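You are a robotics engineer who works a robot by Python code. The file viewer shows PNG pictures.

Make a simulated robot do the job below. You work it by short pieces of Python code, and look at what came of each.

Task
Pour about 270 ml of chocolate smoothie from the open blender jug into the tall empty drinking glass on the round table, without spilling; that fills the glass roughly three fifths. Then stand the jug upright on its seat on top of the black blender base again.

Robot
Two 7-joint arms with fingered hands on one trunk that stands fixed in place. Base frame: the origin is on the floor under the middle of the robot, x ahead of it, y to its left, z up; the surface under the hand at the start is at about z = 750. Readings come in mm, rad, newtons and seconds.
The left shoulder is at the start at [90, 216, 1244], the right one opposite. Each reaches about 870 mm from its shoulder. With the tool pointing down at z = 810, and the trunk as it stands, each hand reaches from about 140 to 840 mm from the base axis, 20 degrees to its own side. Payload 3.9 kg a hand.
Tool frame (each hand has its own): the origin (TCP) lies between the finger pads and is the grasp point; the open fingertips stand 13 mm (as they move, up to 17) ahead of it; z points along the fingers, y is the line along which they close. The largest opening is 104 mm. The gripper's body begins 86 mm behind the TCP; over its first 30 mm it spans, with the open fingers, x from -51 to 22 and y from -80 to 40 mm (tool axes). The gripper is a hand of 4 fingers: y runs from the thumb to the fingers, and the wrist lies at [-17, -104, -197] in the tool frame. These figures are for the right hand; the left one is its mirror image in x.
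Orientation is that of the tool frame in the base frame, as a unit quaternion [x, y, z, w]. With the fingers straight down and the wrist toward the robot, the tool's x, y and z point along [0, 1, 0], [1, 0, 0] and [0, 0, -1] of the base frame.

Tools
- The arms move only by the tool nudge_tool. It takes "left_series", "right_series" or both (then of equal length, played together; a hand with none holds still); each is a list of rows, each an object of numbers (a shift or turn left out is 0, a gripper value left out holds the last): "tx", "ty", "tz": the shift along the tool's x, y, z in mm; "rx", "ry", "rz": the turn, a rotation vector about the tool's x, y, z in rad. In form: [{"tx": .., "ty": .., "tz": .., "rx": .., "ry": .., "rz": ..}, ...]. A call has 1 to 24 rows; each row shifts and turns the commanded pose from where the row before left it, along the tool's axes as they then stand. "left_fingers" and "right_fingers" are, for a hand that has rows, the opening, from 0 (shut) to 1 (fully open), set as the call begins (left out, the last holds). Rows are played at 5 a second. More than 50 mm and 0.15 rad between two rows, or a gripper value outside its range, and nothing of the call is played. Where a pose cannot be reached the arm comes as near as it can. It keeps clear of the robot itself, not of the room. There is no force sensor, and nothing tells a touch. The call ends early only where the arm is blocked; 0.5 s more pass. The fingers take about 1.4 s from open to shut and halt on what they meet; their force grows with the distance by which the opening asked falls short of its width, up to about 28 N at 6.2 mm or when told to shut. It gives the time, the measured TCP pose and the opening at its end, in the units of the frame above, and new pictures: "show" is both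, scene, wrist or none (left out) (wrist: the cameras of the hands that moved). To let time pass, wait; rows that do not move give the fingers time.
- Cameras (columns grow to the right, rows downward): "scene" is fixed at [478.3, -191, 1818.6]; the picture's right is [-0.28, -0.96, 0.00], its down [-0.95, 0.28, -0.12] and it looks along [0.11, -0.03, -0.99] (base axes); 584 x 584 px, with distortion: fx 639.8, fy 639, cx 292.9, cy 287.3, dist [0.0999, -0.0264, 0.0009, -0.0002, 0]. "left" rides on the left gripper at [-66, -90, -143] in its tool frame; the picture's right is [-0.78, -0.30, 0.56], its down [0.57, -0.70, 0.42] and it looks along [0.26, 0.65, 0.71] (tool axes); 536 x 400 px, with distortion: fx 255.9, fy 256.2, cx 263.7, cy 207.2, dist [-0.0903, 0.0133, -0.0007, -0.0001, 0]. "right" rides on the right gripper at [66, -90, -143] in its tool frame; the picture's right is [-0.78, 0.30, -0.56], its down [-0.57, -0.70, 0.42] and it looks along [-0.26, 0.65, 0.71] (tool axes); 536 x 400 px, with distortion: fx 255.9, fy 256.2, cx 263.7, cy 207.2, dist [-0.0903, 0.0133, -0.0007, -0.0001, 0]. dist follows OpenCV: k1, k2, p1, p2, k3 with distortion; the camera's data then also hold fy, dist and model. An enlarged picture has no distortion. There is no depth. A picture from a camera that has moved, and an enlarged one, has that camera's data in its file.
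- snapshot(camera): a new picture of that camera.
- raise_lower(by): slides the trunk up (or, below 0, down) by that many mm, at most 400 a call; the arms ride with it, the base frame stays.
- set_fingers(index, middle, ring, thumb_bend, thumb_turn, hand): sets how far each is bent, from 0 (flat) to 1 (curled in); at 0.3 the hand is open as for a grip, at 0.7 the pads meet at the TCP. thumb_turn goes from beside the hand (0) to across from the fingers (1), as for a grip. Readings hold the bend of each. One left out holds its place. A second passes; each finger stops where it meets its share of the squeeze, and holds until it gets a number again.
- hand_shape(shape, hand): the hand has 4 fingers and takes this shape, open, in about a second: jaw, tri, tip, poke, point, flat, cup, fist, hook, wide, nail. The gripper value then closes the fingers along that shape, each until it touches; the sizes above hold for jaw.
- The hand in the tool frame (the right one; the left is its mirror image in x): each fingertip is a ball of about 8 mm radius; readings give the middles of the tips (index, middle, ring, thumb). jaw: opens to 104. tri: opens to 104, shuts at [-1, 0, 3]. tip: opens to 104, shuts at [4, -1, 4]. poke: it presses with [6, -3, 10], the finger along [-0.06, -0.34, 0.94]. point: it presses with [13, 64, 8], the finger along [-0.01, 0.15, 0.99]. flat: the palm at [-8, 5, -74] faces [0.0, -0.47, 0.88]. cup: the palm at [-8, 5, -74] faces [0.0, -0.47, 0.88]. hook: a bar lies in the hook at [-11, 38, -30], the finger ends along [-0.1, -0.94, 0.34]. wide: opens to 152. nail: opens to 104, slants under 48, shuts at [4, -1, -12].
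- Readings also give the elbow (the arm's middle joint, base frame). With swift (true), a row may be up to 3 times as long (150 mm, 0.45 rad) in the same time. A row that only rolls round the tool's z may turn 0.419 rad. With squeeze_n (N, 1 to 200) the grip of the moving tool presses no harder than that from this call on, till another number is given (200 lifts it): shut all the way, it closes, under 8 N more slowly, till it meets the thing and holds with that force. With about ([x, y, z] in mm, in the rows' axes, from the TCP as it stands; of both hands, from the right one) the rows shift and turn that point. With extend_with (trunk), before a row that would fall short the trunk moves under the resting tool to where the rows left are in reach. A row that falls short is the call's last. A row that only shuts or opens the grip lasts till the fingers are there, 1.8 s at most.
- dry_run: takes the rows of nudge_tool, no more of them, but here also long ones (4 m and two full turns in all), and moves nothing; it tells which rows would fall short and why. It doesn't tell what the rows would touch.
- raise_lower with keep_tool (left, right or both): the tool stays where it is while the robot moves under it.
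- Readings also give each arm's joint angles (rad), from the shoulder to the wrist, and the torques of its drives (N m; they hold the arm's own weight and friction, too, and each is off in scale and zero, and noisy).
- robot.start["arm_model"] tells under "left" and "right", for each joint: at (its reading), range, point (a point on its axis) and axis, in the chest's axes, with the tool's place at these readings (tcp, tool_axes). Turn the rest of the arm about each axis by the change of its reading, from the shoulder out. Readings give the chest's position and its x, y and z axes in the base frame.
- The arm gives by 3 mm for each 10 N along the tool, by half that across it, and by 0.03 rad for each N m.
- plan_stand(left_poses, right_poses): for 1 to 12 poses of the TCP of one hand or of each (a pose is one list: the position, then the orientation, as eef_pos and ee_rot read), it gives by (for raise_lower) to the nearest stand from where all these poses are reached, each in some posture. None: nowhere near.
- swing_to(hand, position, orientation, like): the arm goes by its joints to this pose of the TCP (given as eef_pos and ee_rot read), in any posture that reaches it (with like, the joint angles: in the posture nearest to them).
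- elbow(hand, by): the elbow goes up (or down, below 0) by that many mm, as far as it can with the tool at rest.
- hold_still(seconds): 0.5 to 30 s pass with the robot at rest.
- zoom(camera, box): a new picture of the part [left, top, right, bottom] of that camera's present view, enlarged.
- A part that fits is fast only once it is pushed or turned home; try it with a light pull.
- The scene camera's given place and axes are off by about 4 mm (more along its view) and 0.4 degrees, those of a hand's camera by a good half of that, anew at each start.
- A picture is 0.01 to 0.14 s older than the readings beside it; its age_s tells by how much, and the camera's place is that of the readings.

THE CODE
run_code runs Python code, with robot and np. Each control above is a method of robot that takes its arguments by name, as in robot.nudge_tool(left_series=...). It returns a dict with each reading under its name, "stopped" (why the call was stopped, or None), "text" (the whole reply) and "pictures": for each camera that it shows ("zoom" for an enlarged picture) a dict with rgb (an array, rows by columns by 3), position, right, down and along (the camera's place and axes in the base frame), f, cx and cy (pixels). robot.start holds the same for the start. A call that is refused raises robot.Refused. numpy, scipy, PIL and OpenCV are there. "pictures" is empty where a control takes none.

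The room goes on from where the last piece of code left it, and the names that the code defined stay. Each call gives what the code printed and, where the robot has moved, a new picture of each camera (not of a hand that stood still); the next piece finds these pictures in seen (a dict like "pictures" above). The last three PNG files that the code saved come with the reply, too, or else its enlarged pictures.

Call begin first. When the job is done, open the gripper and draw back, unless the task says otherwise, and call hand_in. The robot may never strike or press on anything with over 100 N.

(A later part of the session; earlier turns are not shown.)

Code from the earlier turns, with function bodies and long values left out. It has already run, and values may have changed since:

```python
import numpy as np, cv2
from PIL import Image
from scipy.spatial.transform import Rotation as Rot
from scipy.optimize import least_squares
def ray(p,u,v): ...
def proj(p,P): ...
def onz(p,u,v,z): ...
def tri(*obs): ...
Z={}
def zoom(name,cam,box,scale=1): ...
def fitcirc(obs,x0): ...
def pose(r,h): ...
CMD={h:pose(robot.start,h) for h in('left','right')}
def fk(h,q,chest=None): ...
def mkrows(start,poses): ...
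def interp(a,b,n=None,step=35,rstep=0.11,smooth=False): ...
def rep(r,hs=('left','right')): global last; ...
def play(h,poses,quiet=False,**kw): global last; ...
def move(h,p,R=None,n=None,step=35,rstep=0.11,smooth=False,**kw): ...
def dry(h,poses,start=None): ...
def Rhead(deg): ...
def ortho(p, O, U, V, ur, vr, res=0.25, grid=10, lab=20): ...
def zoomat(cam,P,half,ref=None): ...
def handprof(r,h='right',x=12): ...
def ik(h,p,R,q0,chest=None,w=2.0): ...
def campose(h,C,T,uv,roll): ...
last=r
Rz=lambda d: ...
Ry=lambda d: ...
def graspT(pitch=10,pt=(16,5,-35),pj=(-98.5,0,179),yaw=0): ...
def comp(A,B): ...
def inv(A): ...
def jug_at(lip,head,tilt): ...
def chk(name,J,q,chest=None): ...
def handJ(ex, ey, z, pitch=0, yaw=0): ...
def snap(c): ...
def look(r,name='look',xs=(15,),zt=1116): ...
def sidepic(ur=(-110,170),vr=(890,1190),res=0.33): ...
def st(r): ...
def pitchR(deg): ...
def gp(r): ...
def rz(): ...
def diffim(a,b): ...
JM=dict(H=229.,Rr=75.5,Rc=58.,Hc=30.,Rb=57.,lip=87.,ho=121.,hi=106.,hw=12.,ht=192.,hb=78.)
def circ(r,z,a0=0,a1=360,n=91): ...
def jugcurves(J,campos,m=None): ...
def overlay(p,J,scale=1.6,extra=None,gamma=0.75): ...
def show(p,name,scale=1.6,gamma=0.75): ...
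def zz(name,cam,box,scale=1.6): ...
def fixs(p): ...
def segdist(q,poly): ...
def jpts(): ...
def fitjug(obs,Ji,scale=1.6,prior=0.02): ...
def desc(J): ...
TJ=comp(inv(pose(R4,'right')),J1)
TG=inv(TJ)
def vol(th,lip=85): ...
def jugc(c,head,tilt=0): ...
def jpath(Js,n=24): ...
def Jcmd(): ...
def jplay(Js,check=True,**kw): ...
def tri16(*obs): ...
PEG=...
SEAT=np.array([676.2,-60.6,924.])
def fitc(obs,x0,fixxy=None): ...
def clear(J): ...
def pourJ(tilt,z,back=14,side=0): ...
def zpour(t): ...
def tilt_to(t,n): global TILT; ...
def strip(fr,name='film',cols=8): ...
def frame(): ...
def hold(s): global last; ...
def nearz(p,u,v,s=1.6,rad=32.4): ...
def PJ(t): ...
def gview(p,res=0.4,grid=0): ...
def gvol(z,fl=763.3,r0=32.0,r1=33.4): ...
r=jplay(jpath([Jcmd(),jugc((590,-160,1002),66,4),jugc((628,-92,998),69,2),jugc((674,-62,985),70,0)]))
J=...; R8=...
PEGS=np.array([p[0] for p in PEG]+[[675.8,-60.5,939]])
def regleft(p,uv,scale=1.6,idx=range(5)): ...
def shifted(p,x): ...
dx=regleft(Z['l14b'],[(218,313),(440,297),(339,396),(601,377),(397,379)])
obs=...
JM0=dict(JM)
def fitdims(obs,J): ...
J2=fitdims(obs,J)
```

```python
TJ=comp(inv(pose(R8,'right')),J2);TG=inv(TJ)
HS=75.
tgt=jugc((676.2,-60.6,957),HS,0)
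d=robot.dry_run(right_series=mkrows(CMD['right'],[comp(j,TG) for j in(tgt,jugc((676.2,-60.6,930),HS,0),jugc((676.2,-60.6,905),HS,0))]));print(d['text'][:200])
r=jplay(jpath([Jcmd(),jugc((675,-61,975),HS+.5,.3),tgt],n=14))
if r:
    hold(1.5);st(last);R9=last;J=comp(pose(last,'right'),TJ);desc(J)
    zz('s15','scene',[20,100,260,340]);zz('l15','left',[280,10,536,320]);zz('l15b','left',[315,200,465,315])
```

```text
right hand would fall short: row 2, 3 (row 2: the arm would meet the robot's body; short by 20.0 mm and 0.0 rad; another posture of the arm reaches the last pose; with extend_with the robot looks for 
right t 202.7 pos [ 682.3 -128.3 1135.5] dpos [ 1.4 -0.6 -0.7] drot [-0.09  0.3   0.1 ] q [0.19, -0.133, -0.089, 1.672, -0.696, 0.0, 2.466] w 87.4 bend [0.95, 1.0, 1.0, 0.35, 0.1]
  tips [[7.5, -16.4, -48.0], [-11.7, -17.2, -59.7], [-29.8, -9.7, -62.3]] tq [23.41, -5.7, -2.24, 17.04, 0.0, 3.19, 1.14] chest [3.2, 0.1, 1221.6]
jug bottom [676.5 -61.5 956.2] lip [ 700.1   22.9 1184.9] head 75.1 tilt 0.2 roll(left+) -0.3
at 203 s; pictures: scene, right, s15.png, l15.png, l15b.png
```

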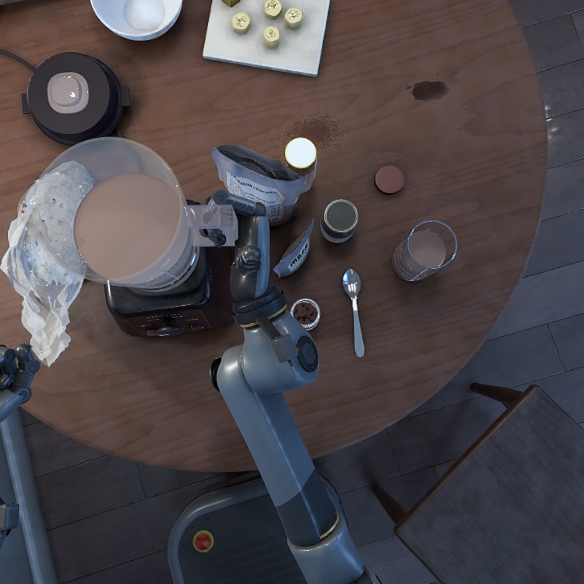

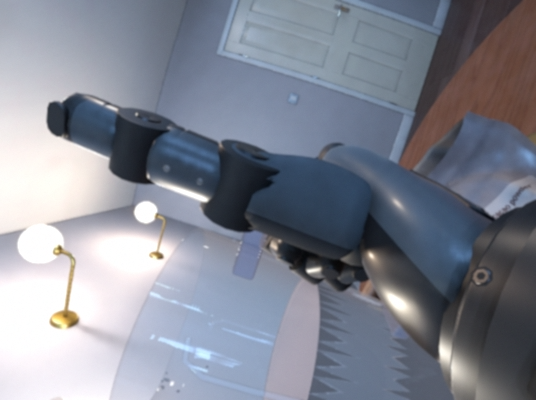

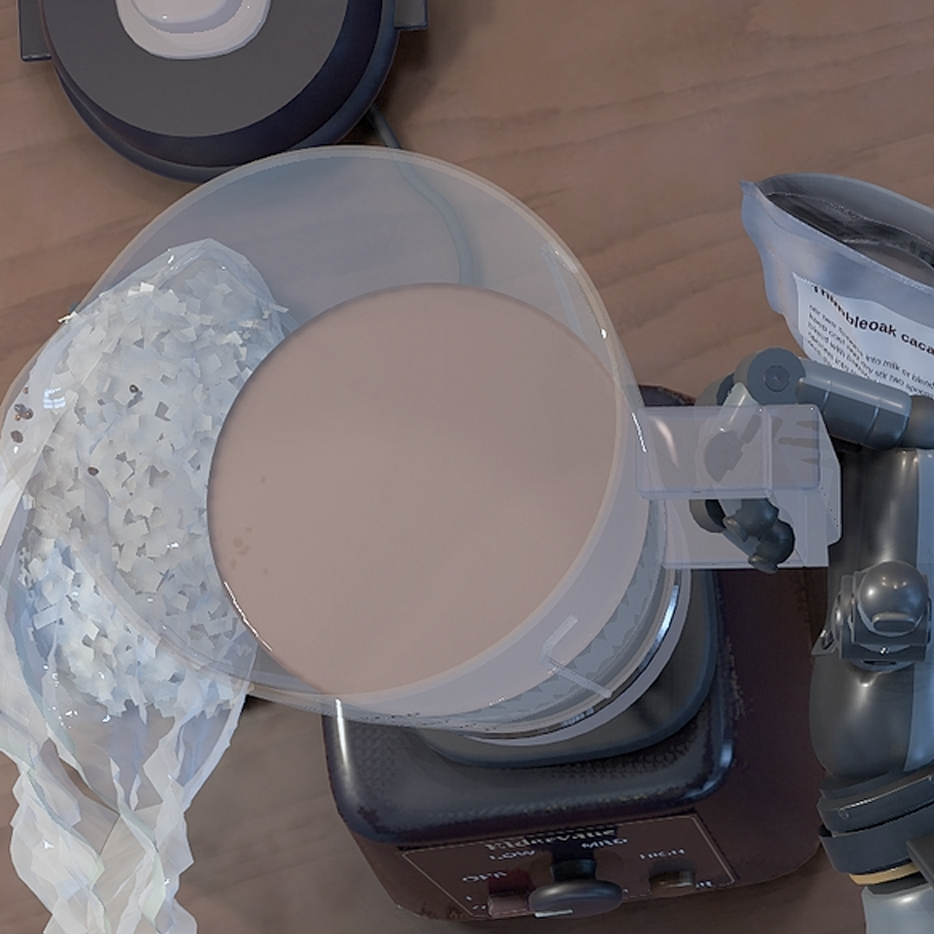

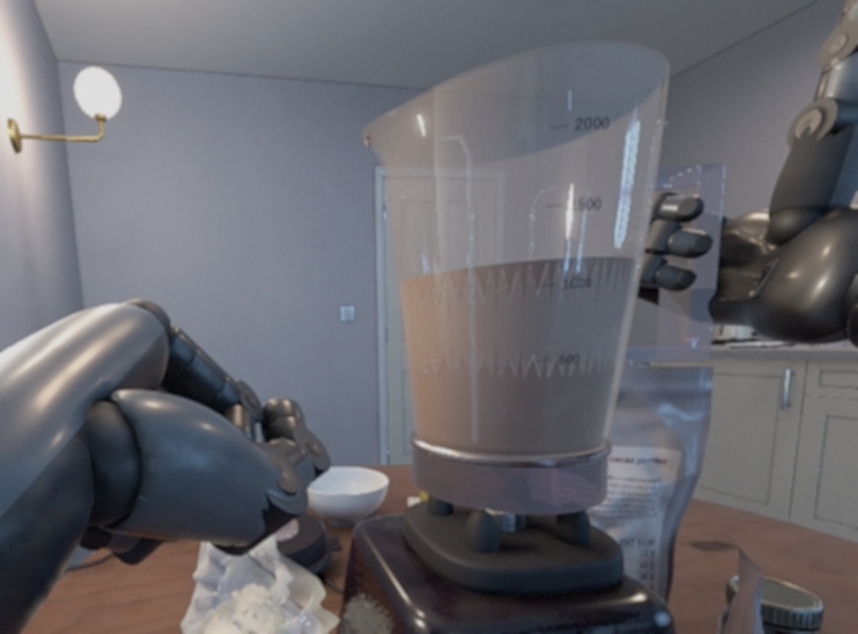

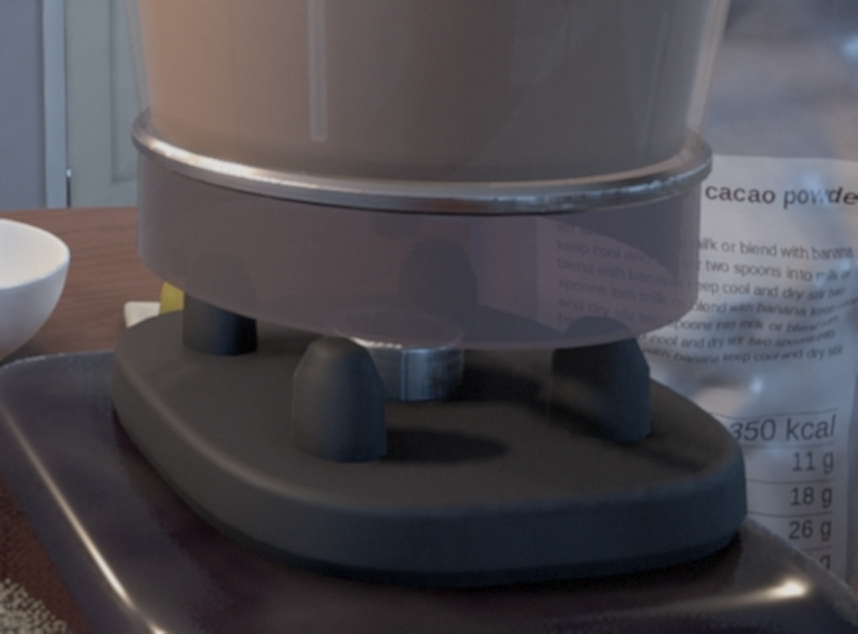

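```python
d=robot.dry_run(right_series=mkrows(CMD['right'],[comp(jugc((676.2,-60.6,z),HS,0),TG) for z in(977,1000,1035)]));print(d['text'].split('\n')[0][:200])
if 'every row is in reach' in d['text']:
    r=jplay(jpath([Jcmd(),jugc((676.2,-60.6,967),HS,0),jugc((676.2,-60.6,977),HS,0)],n=8));st(r)
    r=robot.raise_lower(by=-55,keep_tool='both');print(r['text'][:300]);rep(r);st(r);print(r['right_elbow'])
    d=robot.dry_run(right_series=mkrows(CMD['right'],[comp(jugc((676.2,-60.6,z),HS,0),TG) for z in(955,935,920,905)]));print(d['text'].split('\n')[0][:200])
```

```text
every row is in reach
right t 204.6 pos [ 681.  -129.9 1155.6] dpos [ 0.1 -2.2 -0.6] drot [-0.09  0.3   0.1 ] q [0.211, -0.084, -0.119, 1.712, -0.672, -0.068, 2.487] w 87.4 bend [0.95, 1.0, 1.0, 0.35, 0.1]
  tips [[7.5, -16.4, -48.0], [-11.7, -17.2, -59.7], [-29.8, -9.7, -62.3]] tq [23.25, -5.67, -1.47, 16.57, -0.18, 3.29, 1.08] chest [3.1, 0.1, 1221.6]
t: 206.3
left_eef_pos: [587.4, 114.0, 998.7]
left_ee_rot: [0.676, 0.564, -0.023, 0.473]
left_grip_width: 0.2
left_shape: fist
left_bend: [1.0, 1.0, 1.0, 0.86, 0.84]
left_fingertips: [[-7.8, -5.3, -56.2], [10.8, -7.0, -55.9], [29.7, -10.0, -62.1], [-21.2, 17.2, -18.7]]
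left_joint angles: [0.136, 0.94
left t 206.3 pos [587.4 114.  998.7] dpos [-0.6  1.5 -0.9] drot [ 0.08  0.27 -0.26] q [0.136, 0.948, -0.531, 2.061, -0.386, -0.25, 1.859] w 0.2 bend [1.0, 1.0, 1.0, 0.86, 0.84]
right t 206.3 pos [ 681.3 -129.9 1155.6] dpos [ 0.4 -2.2 -0.6] drot [-0.05  0.22  0.13] q [0.297, 0.108, -0.206, 1.78, -0.712, -0.255, 2.71] w 87.4 bend [0.95, 1.0, 1.0, 0.35, 0.1]
right t 206.3 pos [ 681.3 -129.9 1155.6] dpos [ 0.4 -2.2 -0.6] drot [-0.05  0.22  0.13] q [0.297, 0.108, -0.206, 1.78, -0.712, -0.255, 2.71] w 87.4 bend [0.95, 1.0, 1.0, 0.35, 0.1]
  tips [[7.5, -16.4, -48.0], [-11.7, -17.2, -59.7], [-29.8, -9.7, -62.3]] tq [24.2, -1.55, 3.24, 15.93, -0.5, 2.47, 1.16] chest [3.6, 0.2, 1166.3]
[185.0, -242.5, 897.6]
every row is in reach
at 206 s; pictures: scene, right
```

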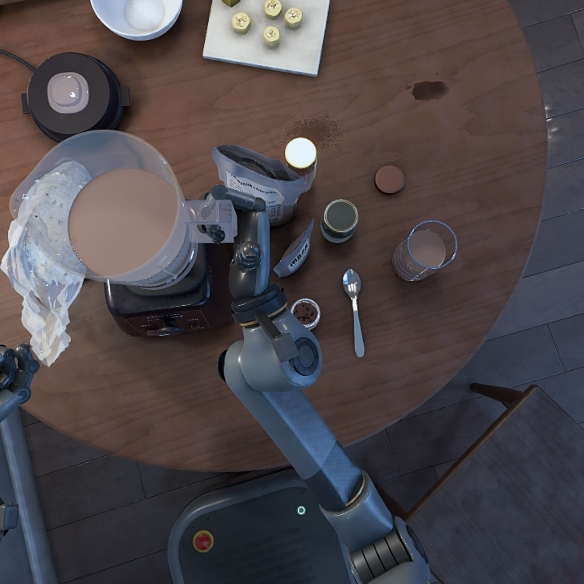

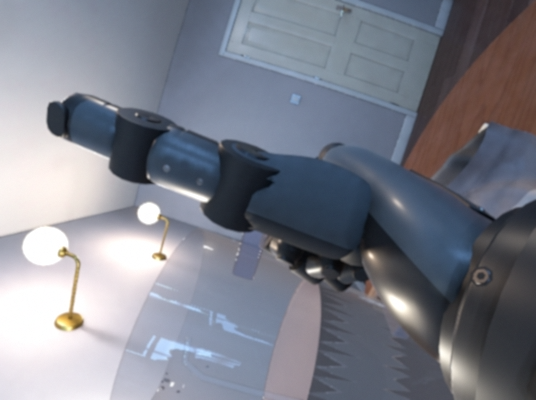

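```python
r=jplay(jpath([Jcmd(),jugc((676.2,-60.6,966),HS,0),jugc((676.2,-60.6,955),HS,0)],n=10))
hold(1.5);st(last);R9=last;J=comp(pose(last,'right'),TJ);desc(J)
zz('s16','scene',[100,200,230,330]);zz('l16b','left',[315,200,465,315]);zz('s16w','scene',[20,100,260,340])
```

```text
right t 210.7 pos [ 681.4 -129.  1133.4] dpos [ 0.5 -1.3 -0.8] drot [-0.13  0.01  0.08] q [0.26, 0.044, -0.171, 1.745, -0.771, -0.173, 2.71] w 87.4 bend [0.95, 1.0, 1.0, 0.35, 0.1]
  tips [[7.0, -15.1, -46.6], [-11.7, -17.2, -59.7], [-29.8, -9.7, -62.3]] tq [23.9, -4.12, 1.8, 16.3, -0.18, 2.48, 1.09] chest [3.5, 0.2, 1166.2]
jug bottom [676.6 -62.3 954. ] lip [ 699.    22.3 1182.8] head 75.1 tilt 0.1 roll(left+) 0.0
at 211 s; pictures: scene, right, s16.png, l16b.png, s16w.png
```

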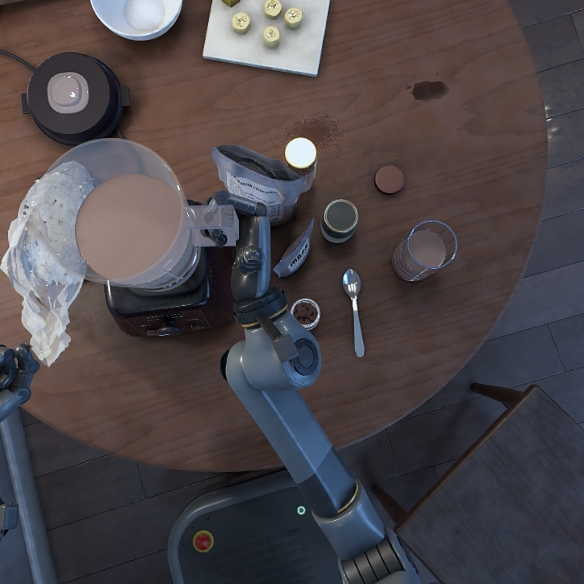

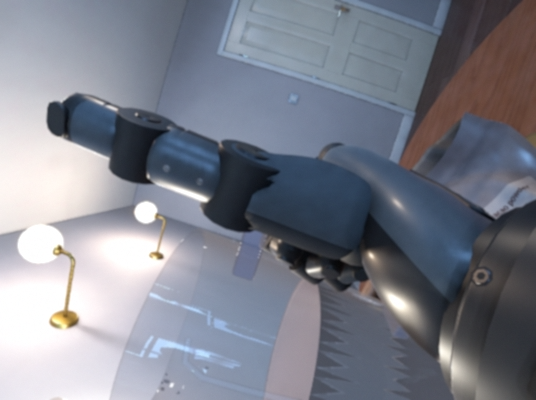

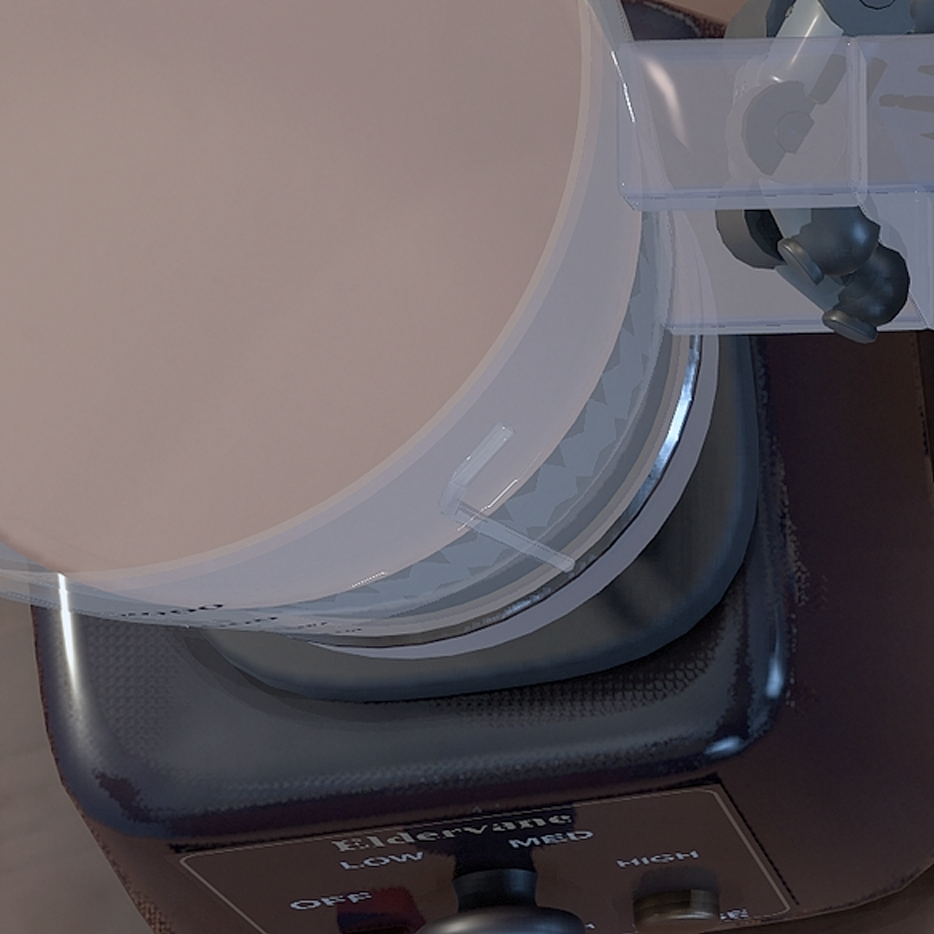

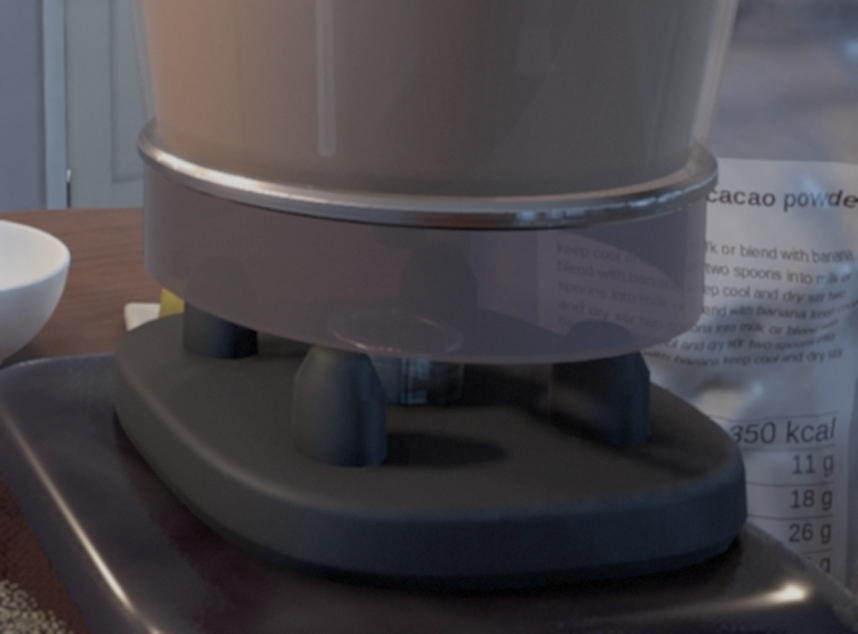

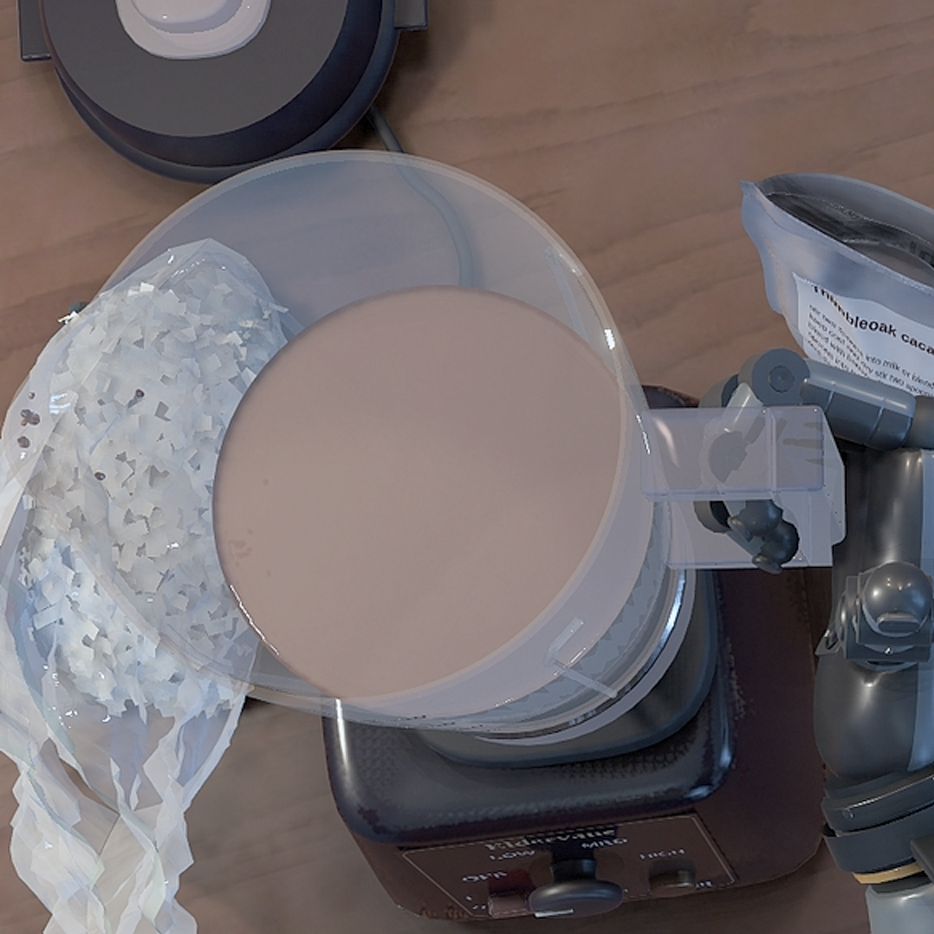

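```python
dx=regleft(Z['l16b'],[(218,259),(439,242),(339,343),(600,323),(396,328)])
lb=shifted(Z['l16b'],dx)
cb=fitc([(Z['s16'],[(718,350),(712,410),(690,480),(650,545),(590,602),(520,637),(450,655),(380,658),(330,652)],1.6),(lb,[(146,262),(175,298),(250,330),(340,350),(440,361),(540,363),(620,357),(680,338),(703,312)],1.6)],np.array([676,-61,954,57.5]))
obs=[(Z['s16w'],dict(rim=[(350,149),(440,165),(520,207),(580,270),(620,350),(633,430),(610,540),(550,630),(450,700),(350,717),(260,700),(220,180),(150,225)],tR=(824,407),tL=(825,488))),
(Z['s16'],dict(bot=[(718,350),(712,410),(690,480),(650,545),(590,602),(520,637),(450,655),(380,658),(330,652)])),
(lb,dict(bot=[(175,298),(250,330),(340,350),(440,361),(540,363),(620,357),(680,338)],ring=[(200,190),(300,213),(400,224),(500,228),(600,224),(680,208)]))]
J3=fitjug(obs,J)
Image.fromarray(overlay(lb,J3,extra=[circ(57.4,cb[2])+[676.2,-60.6,0]])).save('c.png')
```

```text
cam shift [ 0.6 -2.1 -0.1] [ 0.5  0.1 -0.3  0.4  0.1  0.1  0.3  0.  -0.6 -0.6]
[675.2 -61.2 953.1  57.3] [-0.  -0.2 -0.2 -0.1 -0.  -0.5 -0.5 -0.1  0.5 -0.2  0.4  0.3 -0.  -0.4
 -0.4  0.2  0.3  0.6]
res [ 1.9  0.6 -0.3 -1.1 -0.9 -0.2  0.3  0.9  2.2  1.  -0.9  2.4  3.3 -1.2
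 -0.6 -0.8  0.7  0.1 -0.1  0.   0.1  0.2 -0.2 -0.2  0.1  0.5  0.3  0.3
  0.  -0.3 -0.3  0.4  0.6 -0.1  0.1 -0.   0.   0.2  0.1]
jug bottom [675.5 -61.1 953.3] lip [ 696.3   23.5 1182.2] head 75.8 tilt 0.0 roll(left+) 0.1
at 211 s; pictures: c.png
```

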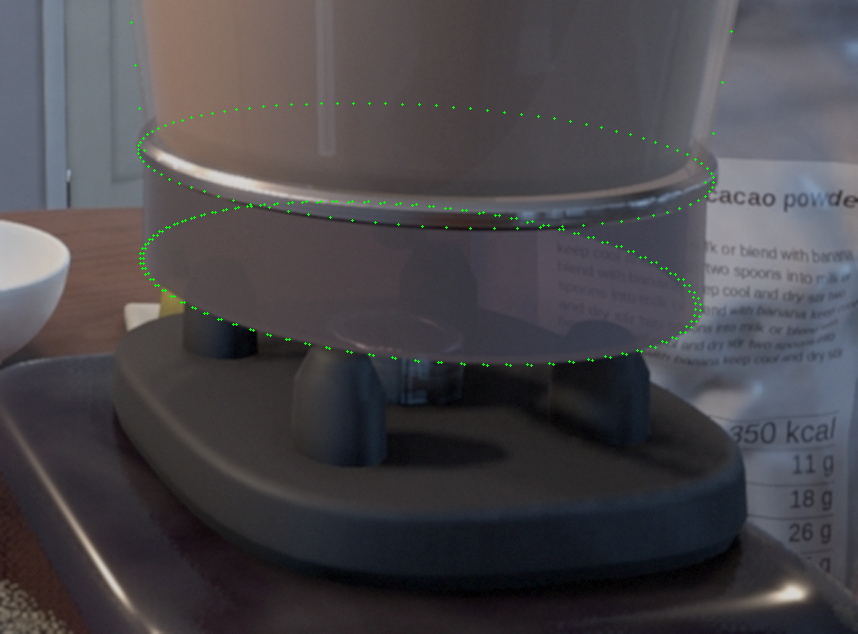

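```python
p0,R0=CMD['right']
for dz,n in((-12,6),(-22,5),(-28,4),(-33,4)):
    r=move('right',p0+[0.7,0.7,dz],R0,n=n,quiet=True)
    print(dz,np.array(r['right_eef_pos']),(pose(r,'right')[0]-CMD['right'][0]).round(1),r['right_joint torques'],r['right_bend'])
    if r['right_joint torques'][3]<13.5: break
zz('l17b','left',[315,200,465,315]);zz('l17','left',[280,10,536,320])
```

```text
-12 [ 680.3 -128.7 1121.1] [-1.3 -1.7 -1.1] [23.85, -3.49, -0.1, 16.44, -0.14, 2.5, 1.15] [0.95, 1.0, 1.0, 0.35, 0.1]
-22 [ 681.1 -127.6 1111.2] [-0.5 -0.6 -1. ] [23.72, -3.99, 0.08, 16.4, 0.11, 2.19, 1.12] [0.95, 1.0, 1.0, 0.35, 0.1]
-28 [ 682.  -128.7 1104.9] [ 0.4 -1.7 -1.3] [23.43, -4.71, -0.13, 16.61, 0.22, 2.15, 1.04] [0.95, 1.0, 1.0, 0.35, 0.1]
-33 [ 680.6 -126.9 1104.2] [-1.   0.1  3. ] [18.37, -3.84, -2.01, 10.94, 0.29, 1.58, 0.87] [0.95, 1.0, 1.0, 0.35, 0.1]
at 217 s; pictures: scene, right, l17b.png, l17.png
```

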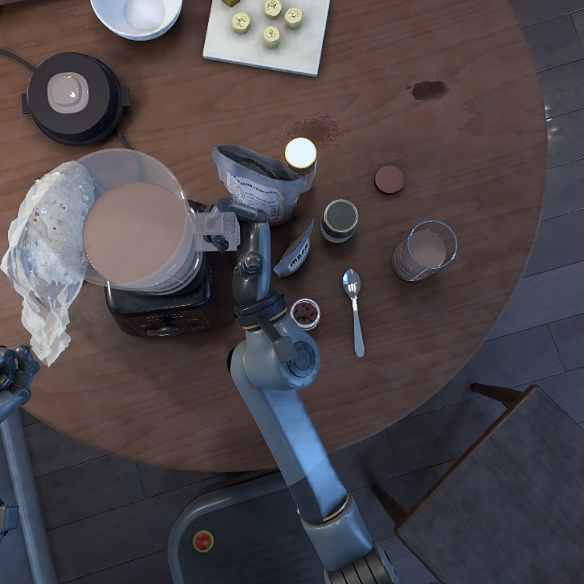

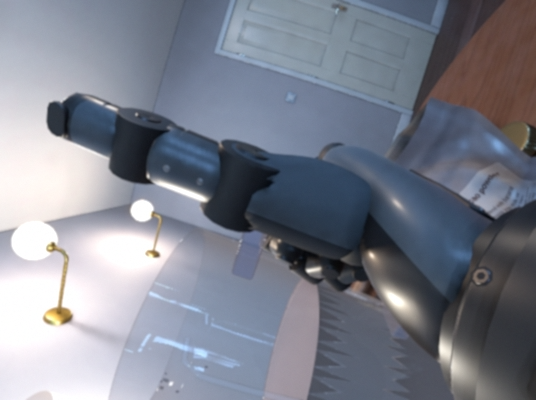

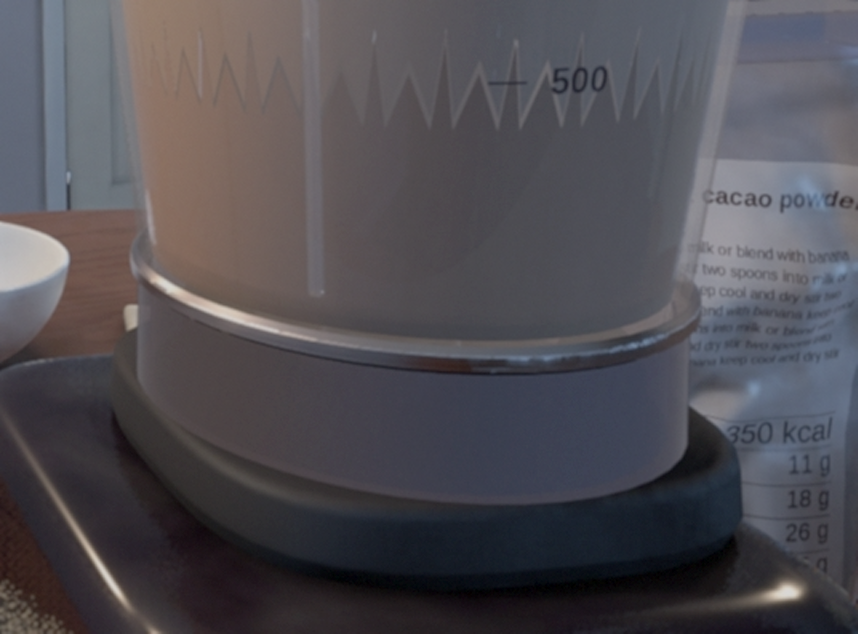

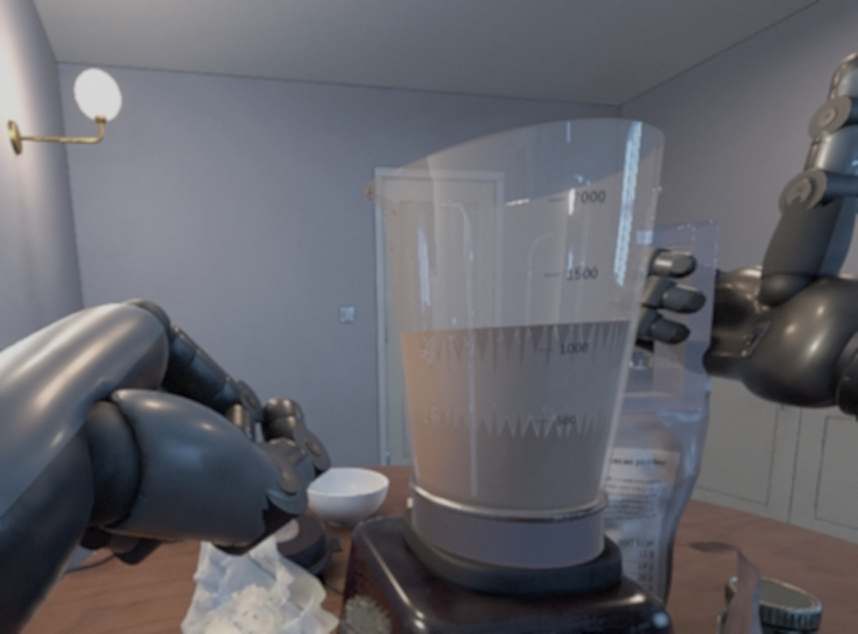

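```python
def yawed(P,deg,c=SEAT): return c+Rz(deg)@(P[0]-c),Rz(deg)@P[1]
P0=CMD['right']
for dz in(0,40,80,120):
    path=([(P0[0]+[0,0,dz],P0[1])] if dz else [])+[yawed((P0[0]+[0,0,dz],P0[1]),-a) for a in(4,8,12,16,20,24)]
    d=robot.dry_run(right_series=mkrows(P0,path));print(dz,d['text'].split('\n')[0][:220])
st(last);print(last['right_elbow'])
```

```text
0 right hand would fall short: row 2, 3, 4, 5, 6 (row 2: the arm would meet the robot's body; short by 5.0 mm and 0.07 rad; another posture of the arm reaches the last pose; with extend_with the robot looks for a place fro
40 right hand would fall short: row 4, 5, 6, 7 (row 4: the arm would meet the robot's body; short by 3.0 mm and 0.052 rad; another posture of the arm reaches the last pose; with extend_with the robot looks for a place from 
80 every row is in reach
120 every row is in reach
right t 216.6 pos [ 680.6 -126.9 1104.2] dpos [-1.   0.1  3. ] drot [-0.07  0.2   0.27] q [0.222, -0.051, -0.101, 1.669, -0.979, -0.037, 2.831] w 87.5 bend [0.95, 1.0, 1.0, 0.35, 0.1]
  tips [[7.0, -15.1, -46.6], [-11.7, -17.2, -59.7], [-29.8, -9.7, -62.3]] tq [18.37, -3.84, -2.01, 10.94, 0.29, 1.58, 0.87] chest [0.5, -1.8, 1167.3]
[162.9, -199.5, 893.3]
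at 217 s; pictures: scene
```

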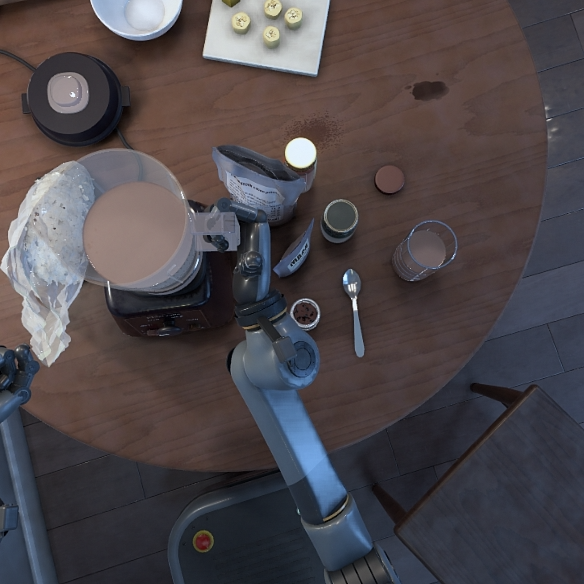

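```python
r=move('right',p0+[0.7,0.7,-22],R0,n=6);st(r)
r=robot.raise_lower(by=-85,keep_tool='both');rep(r);st(r);print(r['right_elbow'],r['left_elbow'],r['text'][-300:])
P0=CMD['right']
for a in(12,16,20):
    path=[yawed(P0,-k) for k in np.linspace(1,a,12)];path.append((path[-1][0]-[0,0,16],path[-1][1]))
    d=robot.dry_run(right_series=mkrows(P0,path));print(a,d['text'].split('\n')[0][:220])
zz('l18b','left',[315,200,465,315])
```

```text
right t 219.7 pos [ 680.4 -128.8 1111.9] dpos [-1.2 -1.8 -0.3] drot [-0.13  0.18  0.18] q [0.23, -0.009, -0.126, 1.688, -0.965, -0.075, 2.857] w 87.4 bend [0.95, 1.0, 1.0, 0.35, 0.1]
right t 219.7 pos [ 680.4 -128.8 1111.9] dpos [-1.2 -1.8 -0.3] drot [-0.13  0.18  0.18] q [0.23, -0.009, -0.126, 1.688, -0.965, -0.075, 2.857] w 87.4 bend [0.95, 1.0, 1.0, 0.35, 0.1]
  tips [[7.0, -15.1, -46.6], [-11.7, -17.2, -59.7], [-29.8, -9.7, -62.3]] tq [23.47, -4.04, 0.2, 16.79, 0.22, 2.13, 1.09] chest [2.9, -0.2, 1167.7]
left t 221.9 pos [588.3 115.3 997.2] dpos [ 0.3  2.8 -2.4] drot [ 0.14  0.25 -0.12] q [0.302, 1.185, -0.539, 2.201, -0.155, -0.38, 1.911] w 0.2 bend [1.0, 1.0, 1.0, 0.86, 0.84]
right t 221.9 pos [ 680.4 -128.7 1111.7] dpos [-1.2 -1.7 -0.5] drot [-0.13  0.18  0.18] q [0.391, 0.328, -0.3, 1.824, -0.695, -0.414, 2.911] w 87.4 bend [0.95, 1.0, 1.0, 0.35, 0.1]
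right t 221.9 pos [ 680.4 -128.7 1111.7] dpos [-1.2 -1.7 -0.5] drot [-0.13  0.18  0.18] q [0.391, 0.328, -0.3, 1.824, -0.695, -0.414, 2.911] w 87.4 bend [0.95, 1.0, 1.0, 0.35, 0.1]
  tips [[7.0, -15.1, -46.6], [-11.7, -17.2, -59.7], [-29.8, -9.7, -62.3]] tq [25.28, 1.26, 7.72, 14.31, -0.71, 1.87, 1.1] chest [3.3, 0.0, 1081.9]
[217.3, -297.1, 841.9] [157.5, 479.7, 977.7] 28, -0.3, 1.824, -0.695, -0.414, 2.911]
right_joint torques: [25.28, 1.26, 7.72, 14.31, -0.71, 1.87, 1.1]
right_elbow: [217.3, -297.1, 841.9]
trunk travel left (down, up): [-535.0, 405.0]
chest position: [3.3, 0.0, 1081.9]
chest axes: [[1.0, 0.0, -0.0029], [0.0, 1.0, 0.0002], [0.0029, -0.0002, 1.0]]
12 every row is in reach
16 every row is in reach
20 every row is in reach
at 222 s; pictures: scene, right, l18b.png
```

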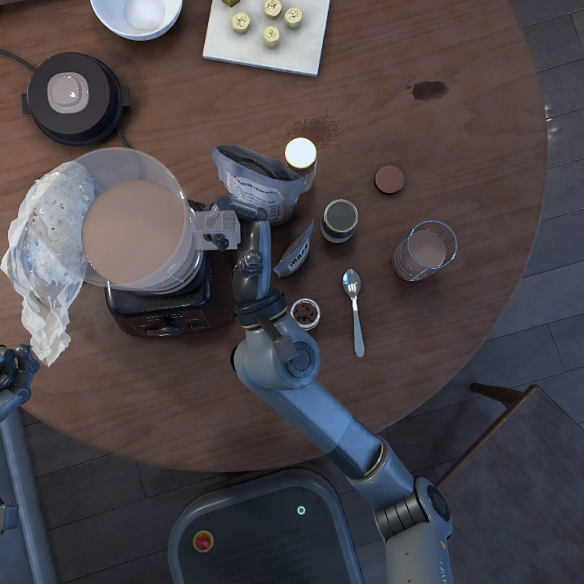

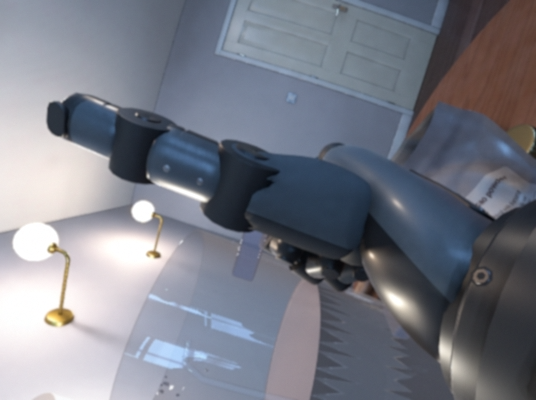

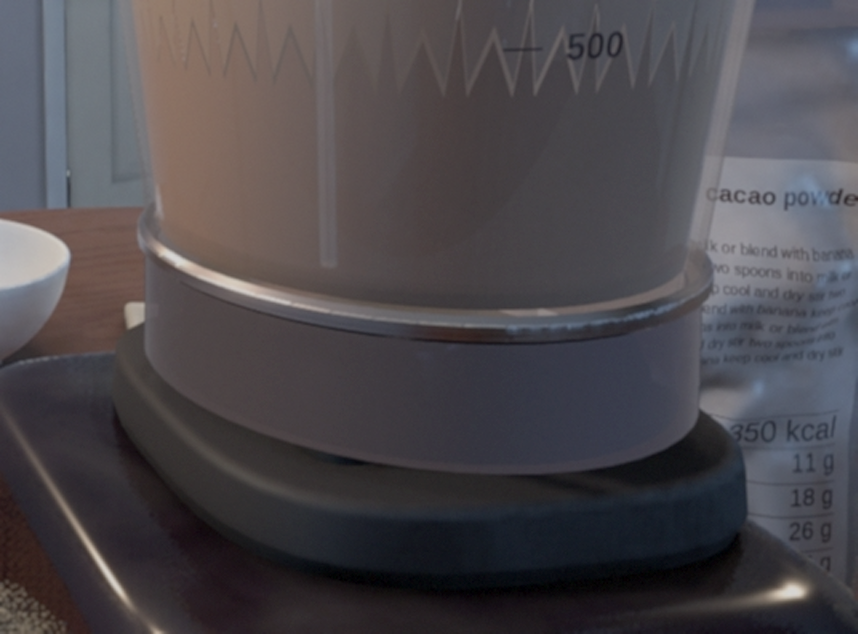

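```python
s=np.arange(1,23)/22;s=s*s*(3-2*s)
r=play('right',[yawed(P0,-18*k) for k in s]);st(r)
p1,R1=CMD['right']
for dz,n in((-6,4),(-10,4),(-13,3),(-16,3)):
    r=move('right',p1+[0,0,dz],R1,n=n,quiet=True)
    print(dz,np.array(r['right_eef_pos']),(pose(r,'right')[0]-CMD['right'][0]).round(1),r['right_joint torques'],r['right_bend'])
    if r['right_joint torques'][3]<8.5: break
zz('l19b','left',[315,200,465,315]);zz('s19','scene',[50,130,290,370])
```

```text
right t 226.5 pos [ 661.2 -125.9 1110. ] dpos [ 0.4 -0.5 -2.2] drot [-0.26  0.43 -0.02] q [0.34, 0.009, -0.272, 1.827, -1.129, -0.611, 2.88] w 87.4 bend [0.95, 1.0, 1.0, 0.35, 0.1]
right t 226.5 pos [ 661.2 -125.9 1110. ] dpos [ 0.4 -0.5 -2.2] drot [-0.26  0.43 -0.02] q [0.34, 0.009, -0.272, 1.827, -1.129, -0.611, 2.88] w 87.4 bend [0.95, 1.0, 1.0, 0.35, 0.1]
  tips [[7.0, -15.1, -46.6], [-11.7, -17.2, -59.7], [-29.8, -9.7, -62.3]] tq [23.87, -4.81, 1.36, 14.98, -1.3, 2.01, 1.14] chest [3.2, 0.1, 1082.0]
-6 [ 662.2 -127.5 1105.4] [ 1.4 -2.1 -0.8] [22.85, -3.54, 1.6, 14.64, -1.26, 1.94, 1.07] [0.95, 1.0, 1.0, 0.35, 0.1]
-10 [ 661.1 -127.9 1103. ] [ 0.3 -2.5  0.8] [20.11, -4.71, 0.77, 12.12, -0.93, 1.66, 0.87] [0.95, 1.0, 1.0, 0.35, 0.1]
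-13 [ 659.8 -127.8 1104.1] [-1.  -2.4  4.9] [15.4, -3.64, -0.21, 9.58, -0.3, 1.22, 0.75] [0.94, 1.0, 1.0, 0.35, 0.1]
-16 [ 659.6 -127.8 1103.6] [-1.2 -2.4  7.4] [14.02, -4.52, -1.34, 7.33, -0.09, 1.15, 0.67] [0.94, 1.0, 1.0, 0.35, 0.1]
at 230 s; pictures: scene, right, l19b.png, s19.png
```

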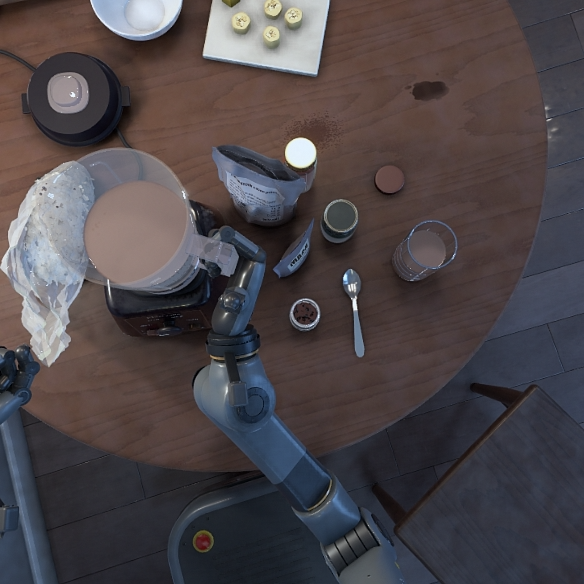

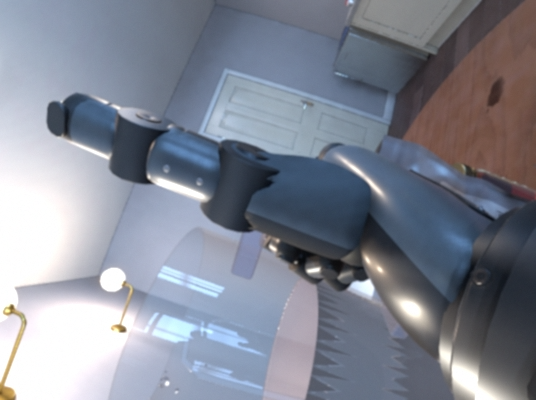

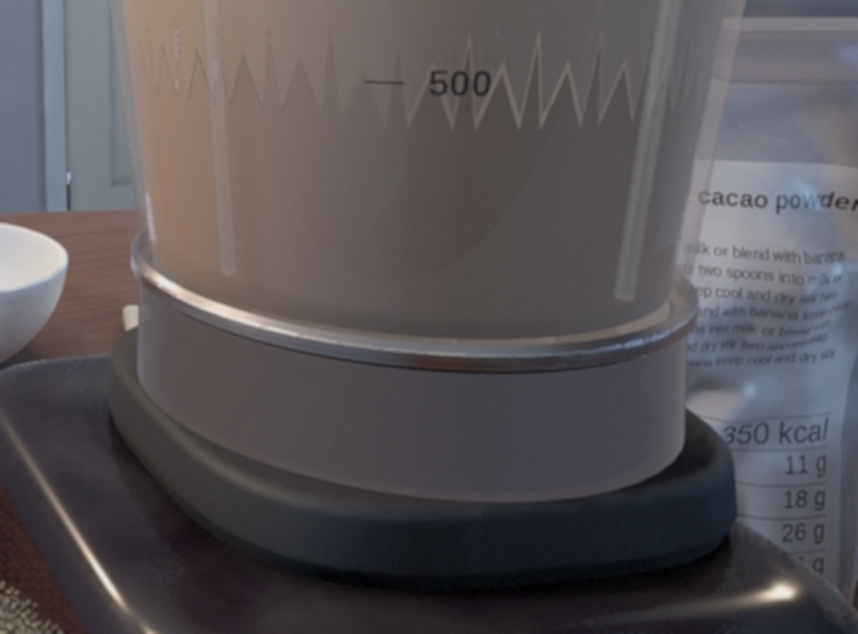

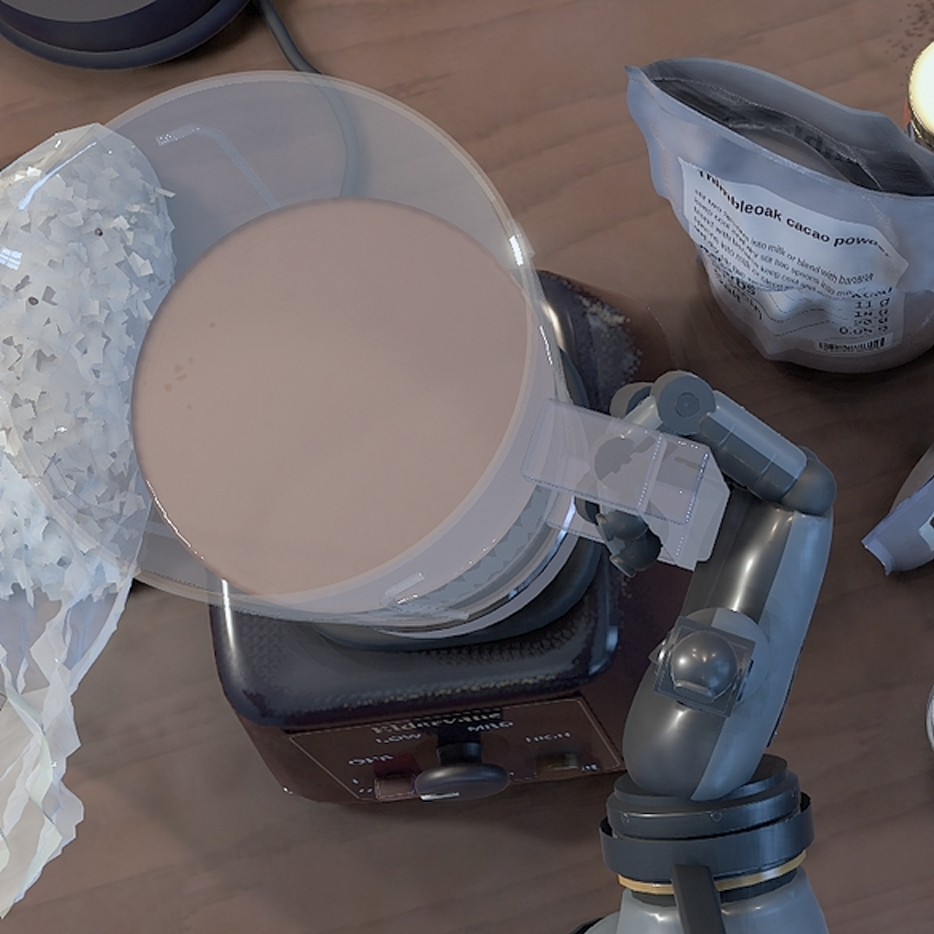

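```python
obs=[(Z['s19'],dict(rim=[(270,72),(350,83),(430,122),(495,190),(535,275),(541,350),(520,440),(470,520),(380,592),(290,614),(200,604),(140,582),(110,122),(180,85)],tR=(713,445),tL=(686,524),bot=[(575,540),(540,590),(490,622),(430,637)])),
(Z['l19b'],dict(bot=[(142,395),(200,443),(300,478),(400,495),(500,499),(600,490),(660,471)],ring=[(200,322),(300,352),(400,368),(500,372),(600,363),(670,340)]))]
J4=fitjug(obs,jugc((676,-61,924),57))
BS=[0.8,0.85,0.9,0.95,1.0]
DIPS=np.array([(4.8,-17.8),(0.5,-23.5),(-2.2,-29.7),(-2.5,-35),(-3,-41)]);TIPS=np.array([(-10.8,-15.3),(-15.3,-26.4),(-15.1,-38.6),(-11.6,-48.2),(-5.3,-56.2)])
def fingerpts(bs):
    out=[]
    for b,x,o,ot in zip(bs,(8,-11,-29),((0,0),(3,4),(0,-3.5)),((0,0),(2.5,0),(-1,-4.5))):
        dip=np.array([np.interp(b,BS,DIPS[:,i]) for i in(0,1)])+o;tip=np.array([np.interp(b,BS,TIPS[:,i]) for i in(0,1)])+ot
        ch=[np.array([30,-80.])+o,np.array([24,-34.3])+o,dip,tip]
        for (a,c),rad in zip(zip(ch[:-1],ch[1:]),(9,8.5,8)):
            for k in np.linspace(0,1,8): out.append([x,*(a+(c-a)*k),rad])
    for x in np.linspace(-36,10,6):
        for t in np.linspace(-35,22,10): out.append([x,*(np.array([5,-74])+t*np.array([.88,.47])-12*np.array([-.47,.88])),12])
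    return np.array(out)
def sbox(P,lo,hi):
    d=np.maximum(np.array(lo)-P,P-np.array(hi));return np.linalg.norm(np.maximum(d,0),axis=1)+np.minimum(d.max(1),0)
def clr(T,bs,J=None):
    J=J or J4;F=fingerpts(bs);P=((F[:,:3]@T[1].T+T[0])-J[0])@J[1];rad=F[:,3]
    bar=(sbox(P,(-119.4,-12,77),(-104.4,12,190))-rad).min();top=(sbox(P,(-119.4,-12,177),(-60,12,190))-rad).min();bot=(sbox(P,(-119.4,-12,77),(-55,12,90))-rad).min()
    wall=(np.hypot(P[:,0],P[:,1])-(57+(P[:,2]-28)*17.2/200)-rad).min()
    return np.array([bar,top,bot,wall]).round(1)
Tm=pose(last,'right');TGn=comp(inv(J4),Tm)
print('tool in jug',TGn[0],Rot.from_matrix(TGn[1]@Rhead(0).T).as_euler('ZYX',degrees=True))
for bs in((.95,.98,.98),(.93,.95,.95),(.91,.93,.93),(.9,.9,.9)): print(bs,clr(Tm,bs))
def relpose(ex,ey,z,pitch,yaw,roll=0): return comp(J4,(np.array([ex,ey,z]),Rot.from_euler('ZYX',[yaw,pitch,roll],degrees=True).as_matrix()@Rhead(0)))
for ex,ey in((-61,0),(-62,2),(-63,0),(-63,-6),(-64,-15),(-64,-25),(-65,-40)): print(ex,ey,clr(relpose(ex,ey,150,0,0),(.85,.85,.83)),clr(relpose(ex,ey,150,0,0),(.88,.88,.87)))
```

```text
res [ 0.8  0.6  0.1 -0.5  0.2  0.1  0.1  0.7  2.6  1.8  0.1 -0.3  1.4  1.8
 -0.1  0.1  0.7  0.2  0.3  0.2 -0.3  0.1  0.2  1.1  0.5 -0.2 -0.9 -0.4
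  1.7  0.1  0.1  0.2 -0.1 -0.4 -0. ]
jug bottom [676.4 -59.5 925.1] lip [ 721.7   11.5 1155.1] head 57.4 tilt -0.7 roll(left+) 0.0
tool in jug [-64.399 -22.758 179.311] [-28.72  -23.379   3.555]
(0.95, 0.98, 0.98) [-7.9 -4.4  8.8 11.4]
(0.93, 0.95, 0.95) [-7.9 -5.2  8.8  8.7]
(0.91, 0.93, 0.93) [-7.9 -6.1  8.8  7.1]
(0.9, 0.9, 0.9) [-7.9 -6.5  8.8  4.7]
-61 0 [ 2.5 10.5 20.9  5.5] [ 0.7 10.5 20.9  9.2]
-62 2 [ 0.7 10.5 20.8  6.5] [-0.9 10.5 20.8 10.2]
-63 0 [ 0.8 10.5 22.1  7.5] [-1.2 10.5 22.1 11.2]
-63 -6 [ 3.9 10.5 22.5  8. ] [-2.4 10.5 22.5 11.5]
-64 -15 [ 5.9 10.8 22.9 10.5] [-3.4 10.6 22.6 13.8]
-64 -25 [ 5.9 11.  23.  13.2] [-3.4 11.  23.  16.2]
-65 -40 [10.2 14.9 25.8 18.5] [ 4.3 14.9 25.2 22.6]
at 230 s; pictures: none, as the robot has not moved
```

```python
F=fingerpts((.93,.95,.95));P=((F[:,:3]@Tm[1].T+Tm[0])-J4[0])@J4[1];db=sbox(P,(-119.4,-12,77),(-104.4,12,190))-F[:,3]
for i in np.argsort(db)[:8]: print(F[i].round(1),P[i].round(1),db[i].round(1))
TJn=comp(inv(Tm),J4)
for x in(8,-11,-29,-45):
    o=[]
    for c in((-104.4,-12),(-104.4,12),(-119.4,12),(-119.4,-12)):
        a=TJn[0]+TJn[1]@np.array([*c,0]);d=TJn[1][:,2];o.append((a+d*(x-a[0])/d[0])[1:].round(1).tolist())
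    print(x,o)
z=fixs(robot.zoom(camera='scene',box=[170,205,280,315])['pictures']['zoom'])
Image.fromarray(ortho(z,Tm[0]+Tm[1][:,0]*15,Tm[1][:,1],Tm[1][:,2],(-70,60),(-100,20),0.16)).save('grip.png')
zz('l20','left',[430,130,530,230],1.6)
```

```text
[-36.    2.1 -89.1  12. ] [-123.5    9.8  110.9] -7.9
[-36.    7.7 -86.1  12. ] [-123.7    3.5  111.7] -7.7
[-36.   13.3 -83.2  12. ] [-123.8   -2.8  112.6] -7.6
[-36.   18.9 -80.2  12. ] [-124.    -9.   113.4] -7.4
[-36.   -3.4 -92.1  12. ] [-123.4   16.   110. ] -6.4
[-36.   24.4 -77.2  12. ] [-124.2  -15.3  114.3] -6.2
[-26.8   2.1 -89.1  12. ] [-127.    11.   119.3] -4.4
[-26.8   7.7 -86.1  12. ] [-127.2    4.8  120.1] -4.2
8 [[9.3, -40.6], [-11.8, -52.6], [-4.6, -67.2], [16.5, -55.2]]
-11 [[10.5, -48.9], [-10.6, -60.9], [-3.4, -75.4], [17.7, -63.4]]
-29 [[11.6, -56.7], [-9.5, -68.7], [-2.3, -83.2], [18.8, -71.2]]
-45 [[12.6, -63.6], [-8.5, -75.6], [-1.3, -90.1], [19.8, -78.1]]
at 230 s; pictures: grip.png, l20.png
```

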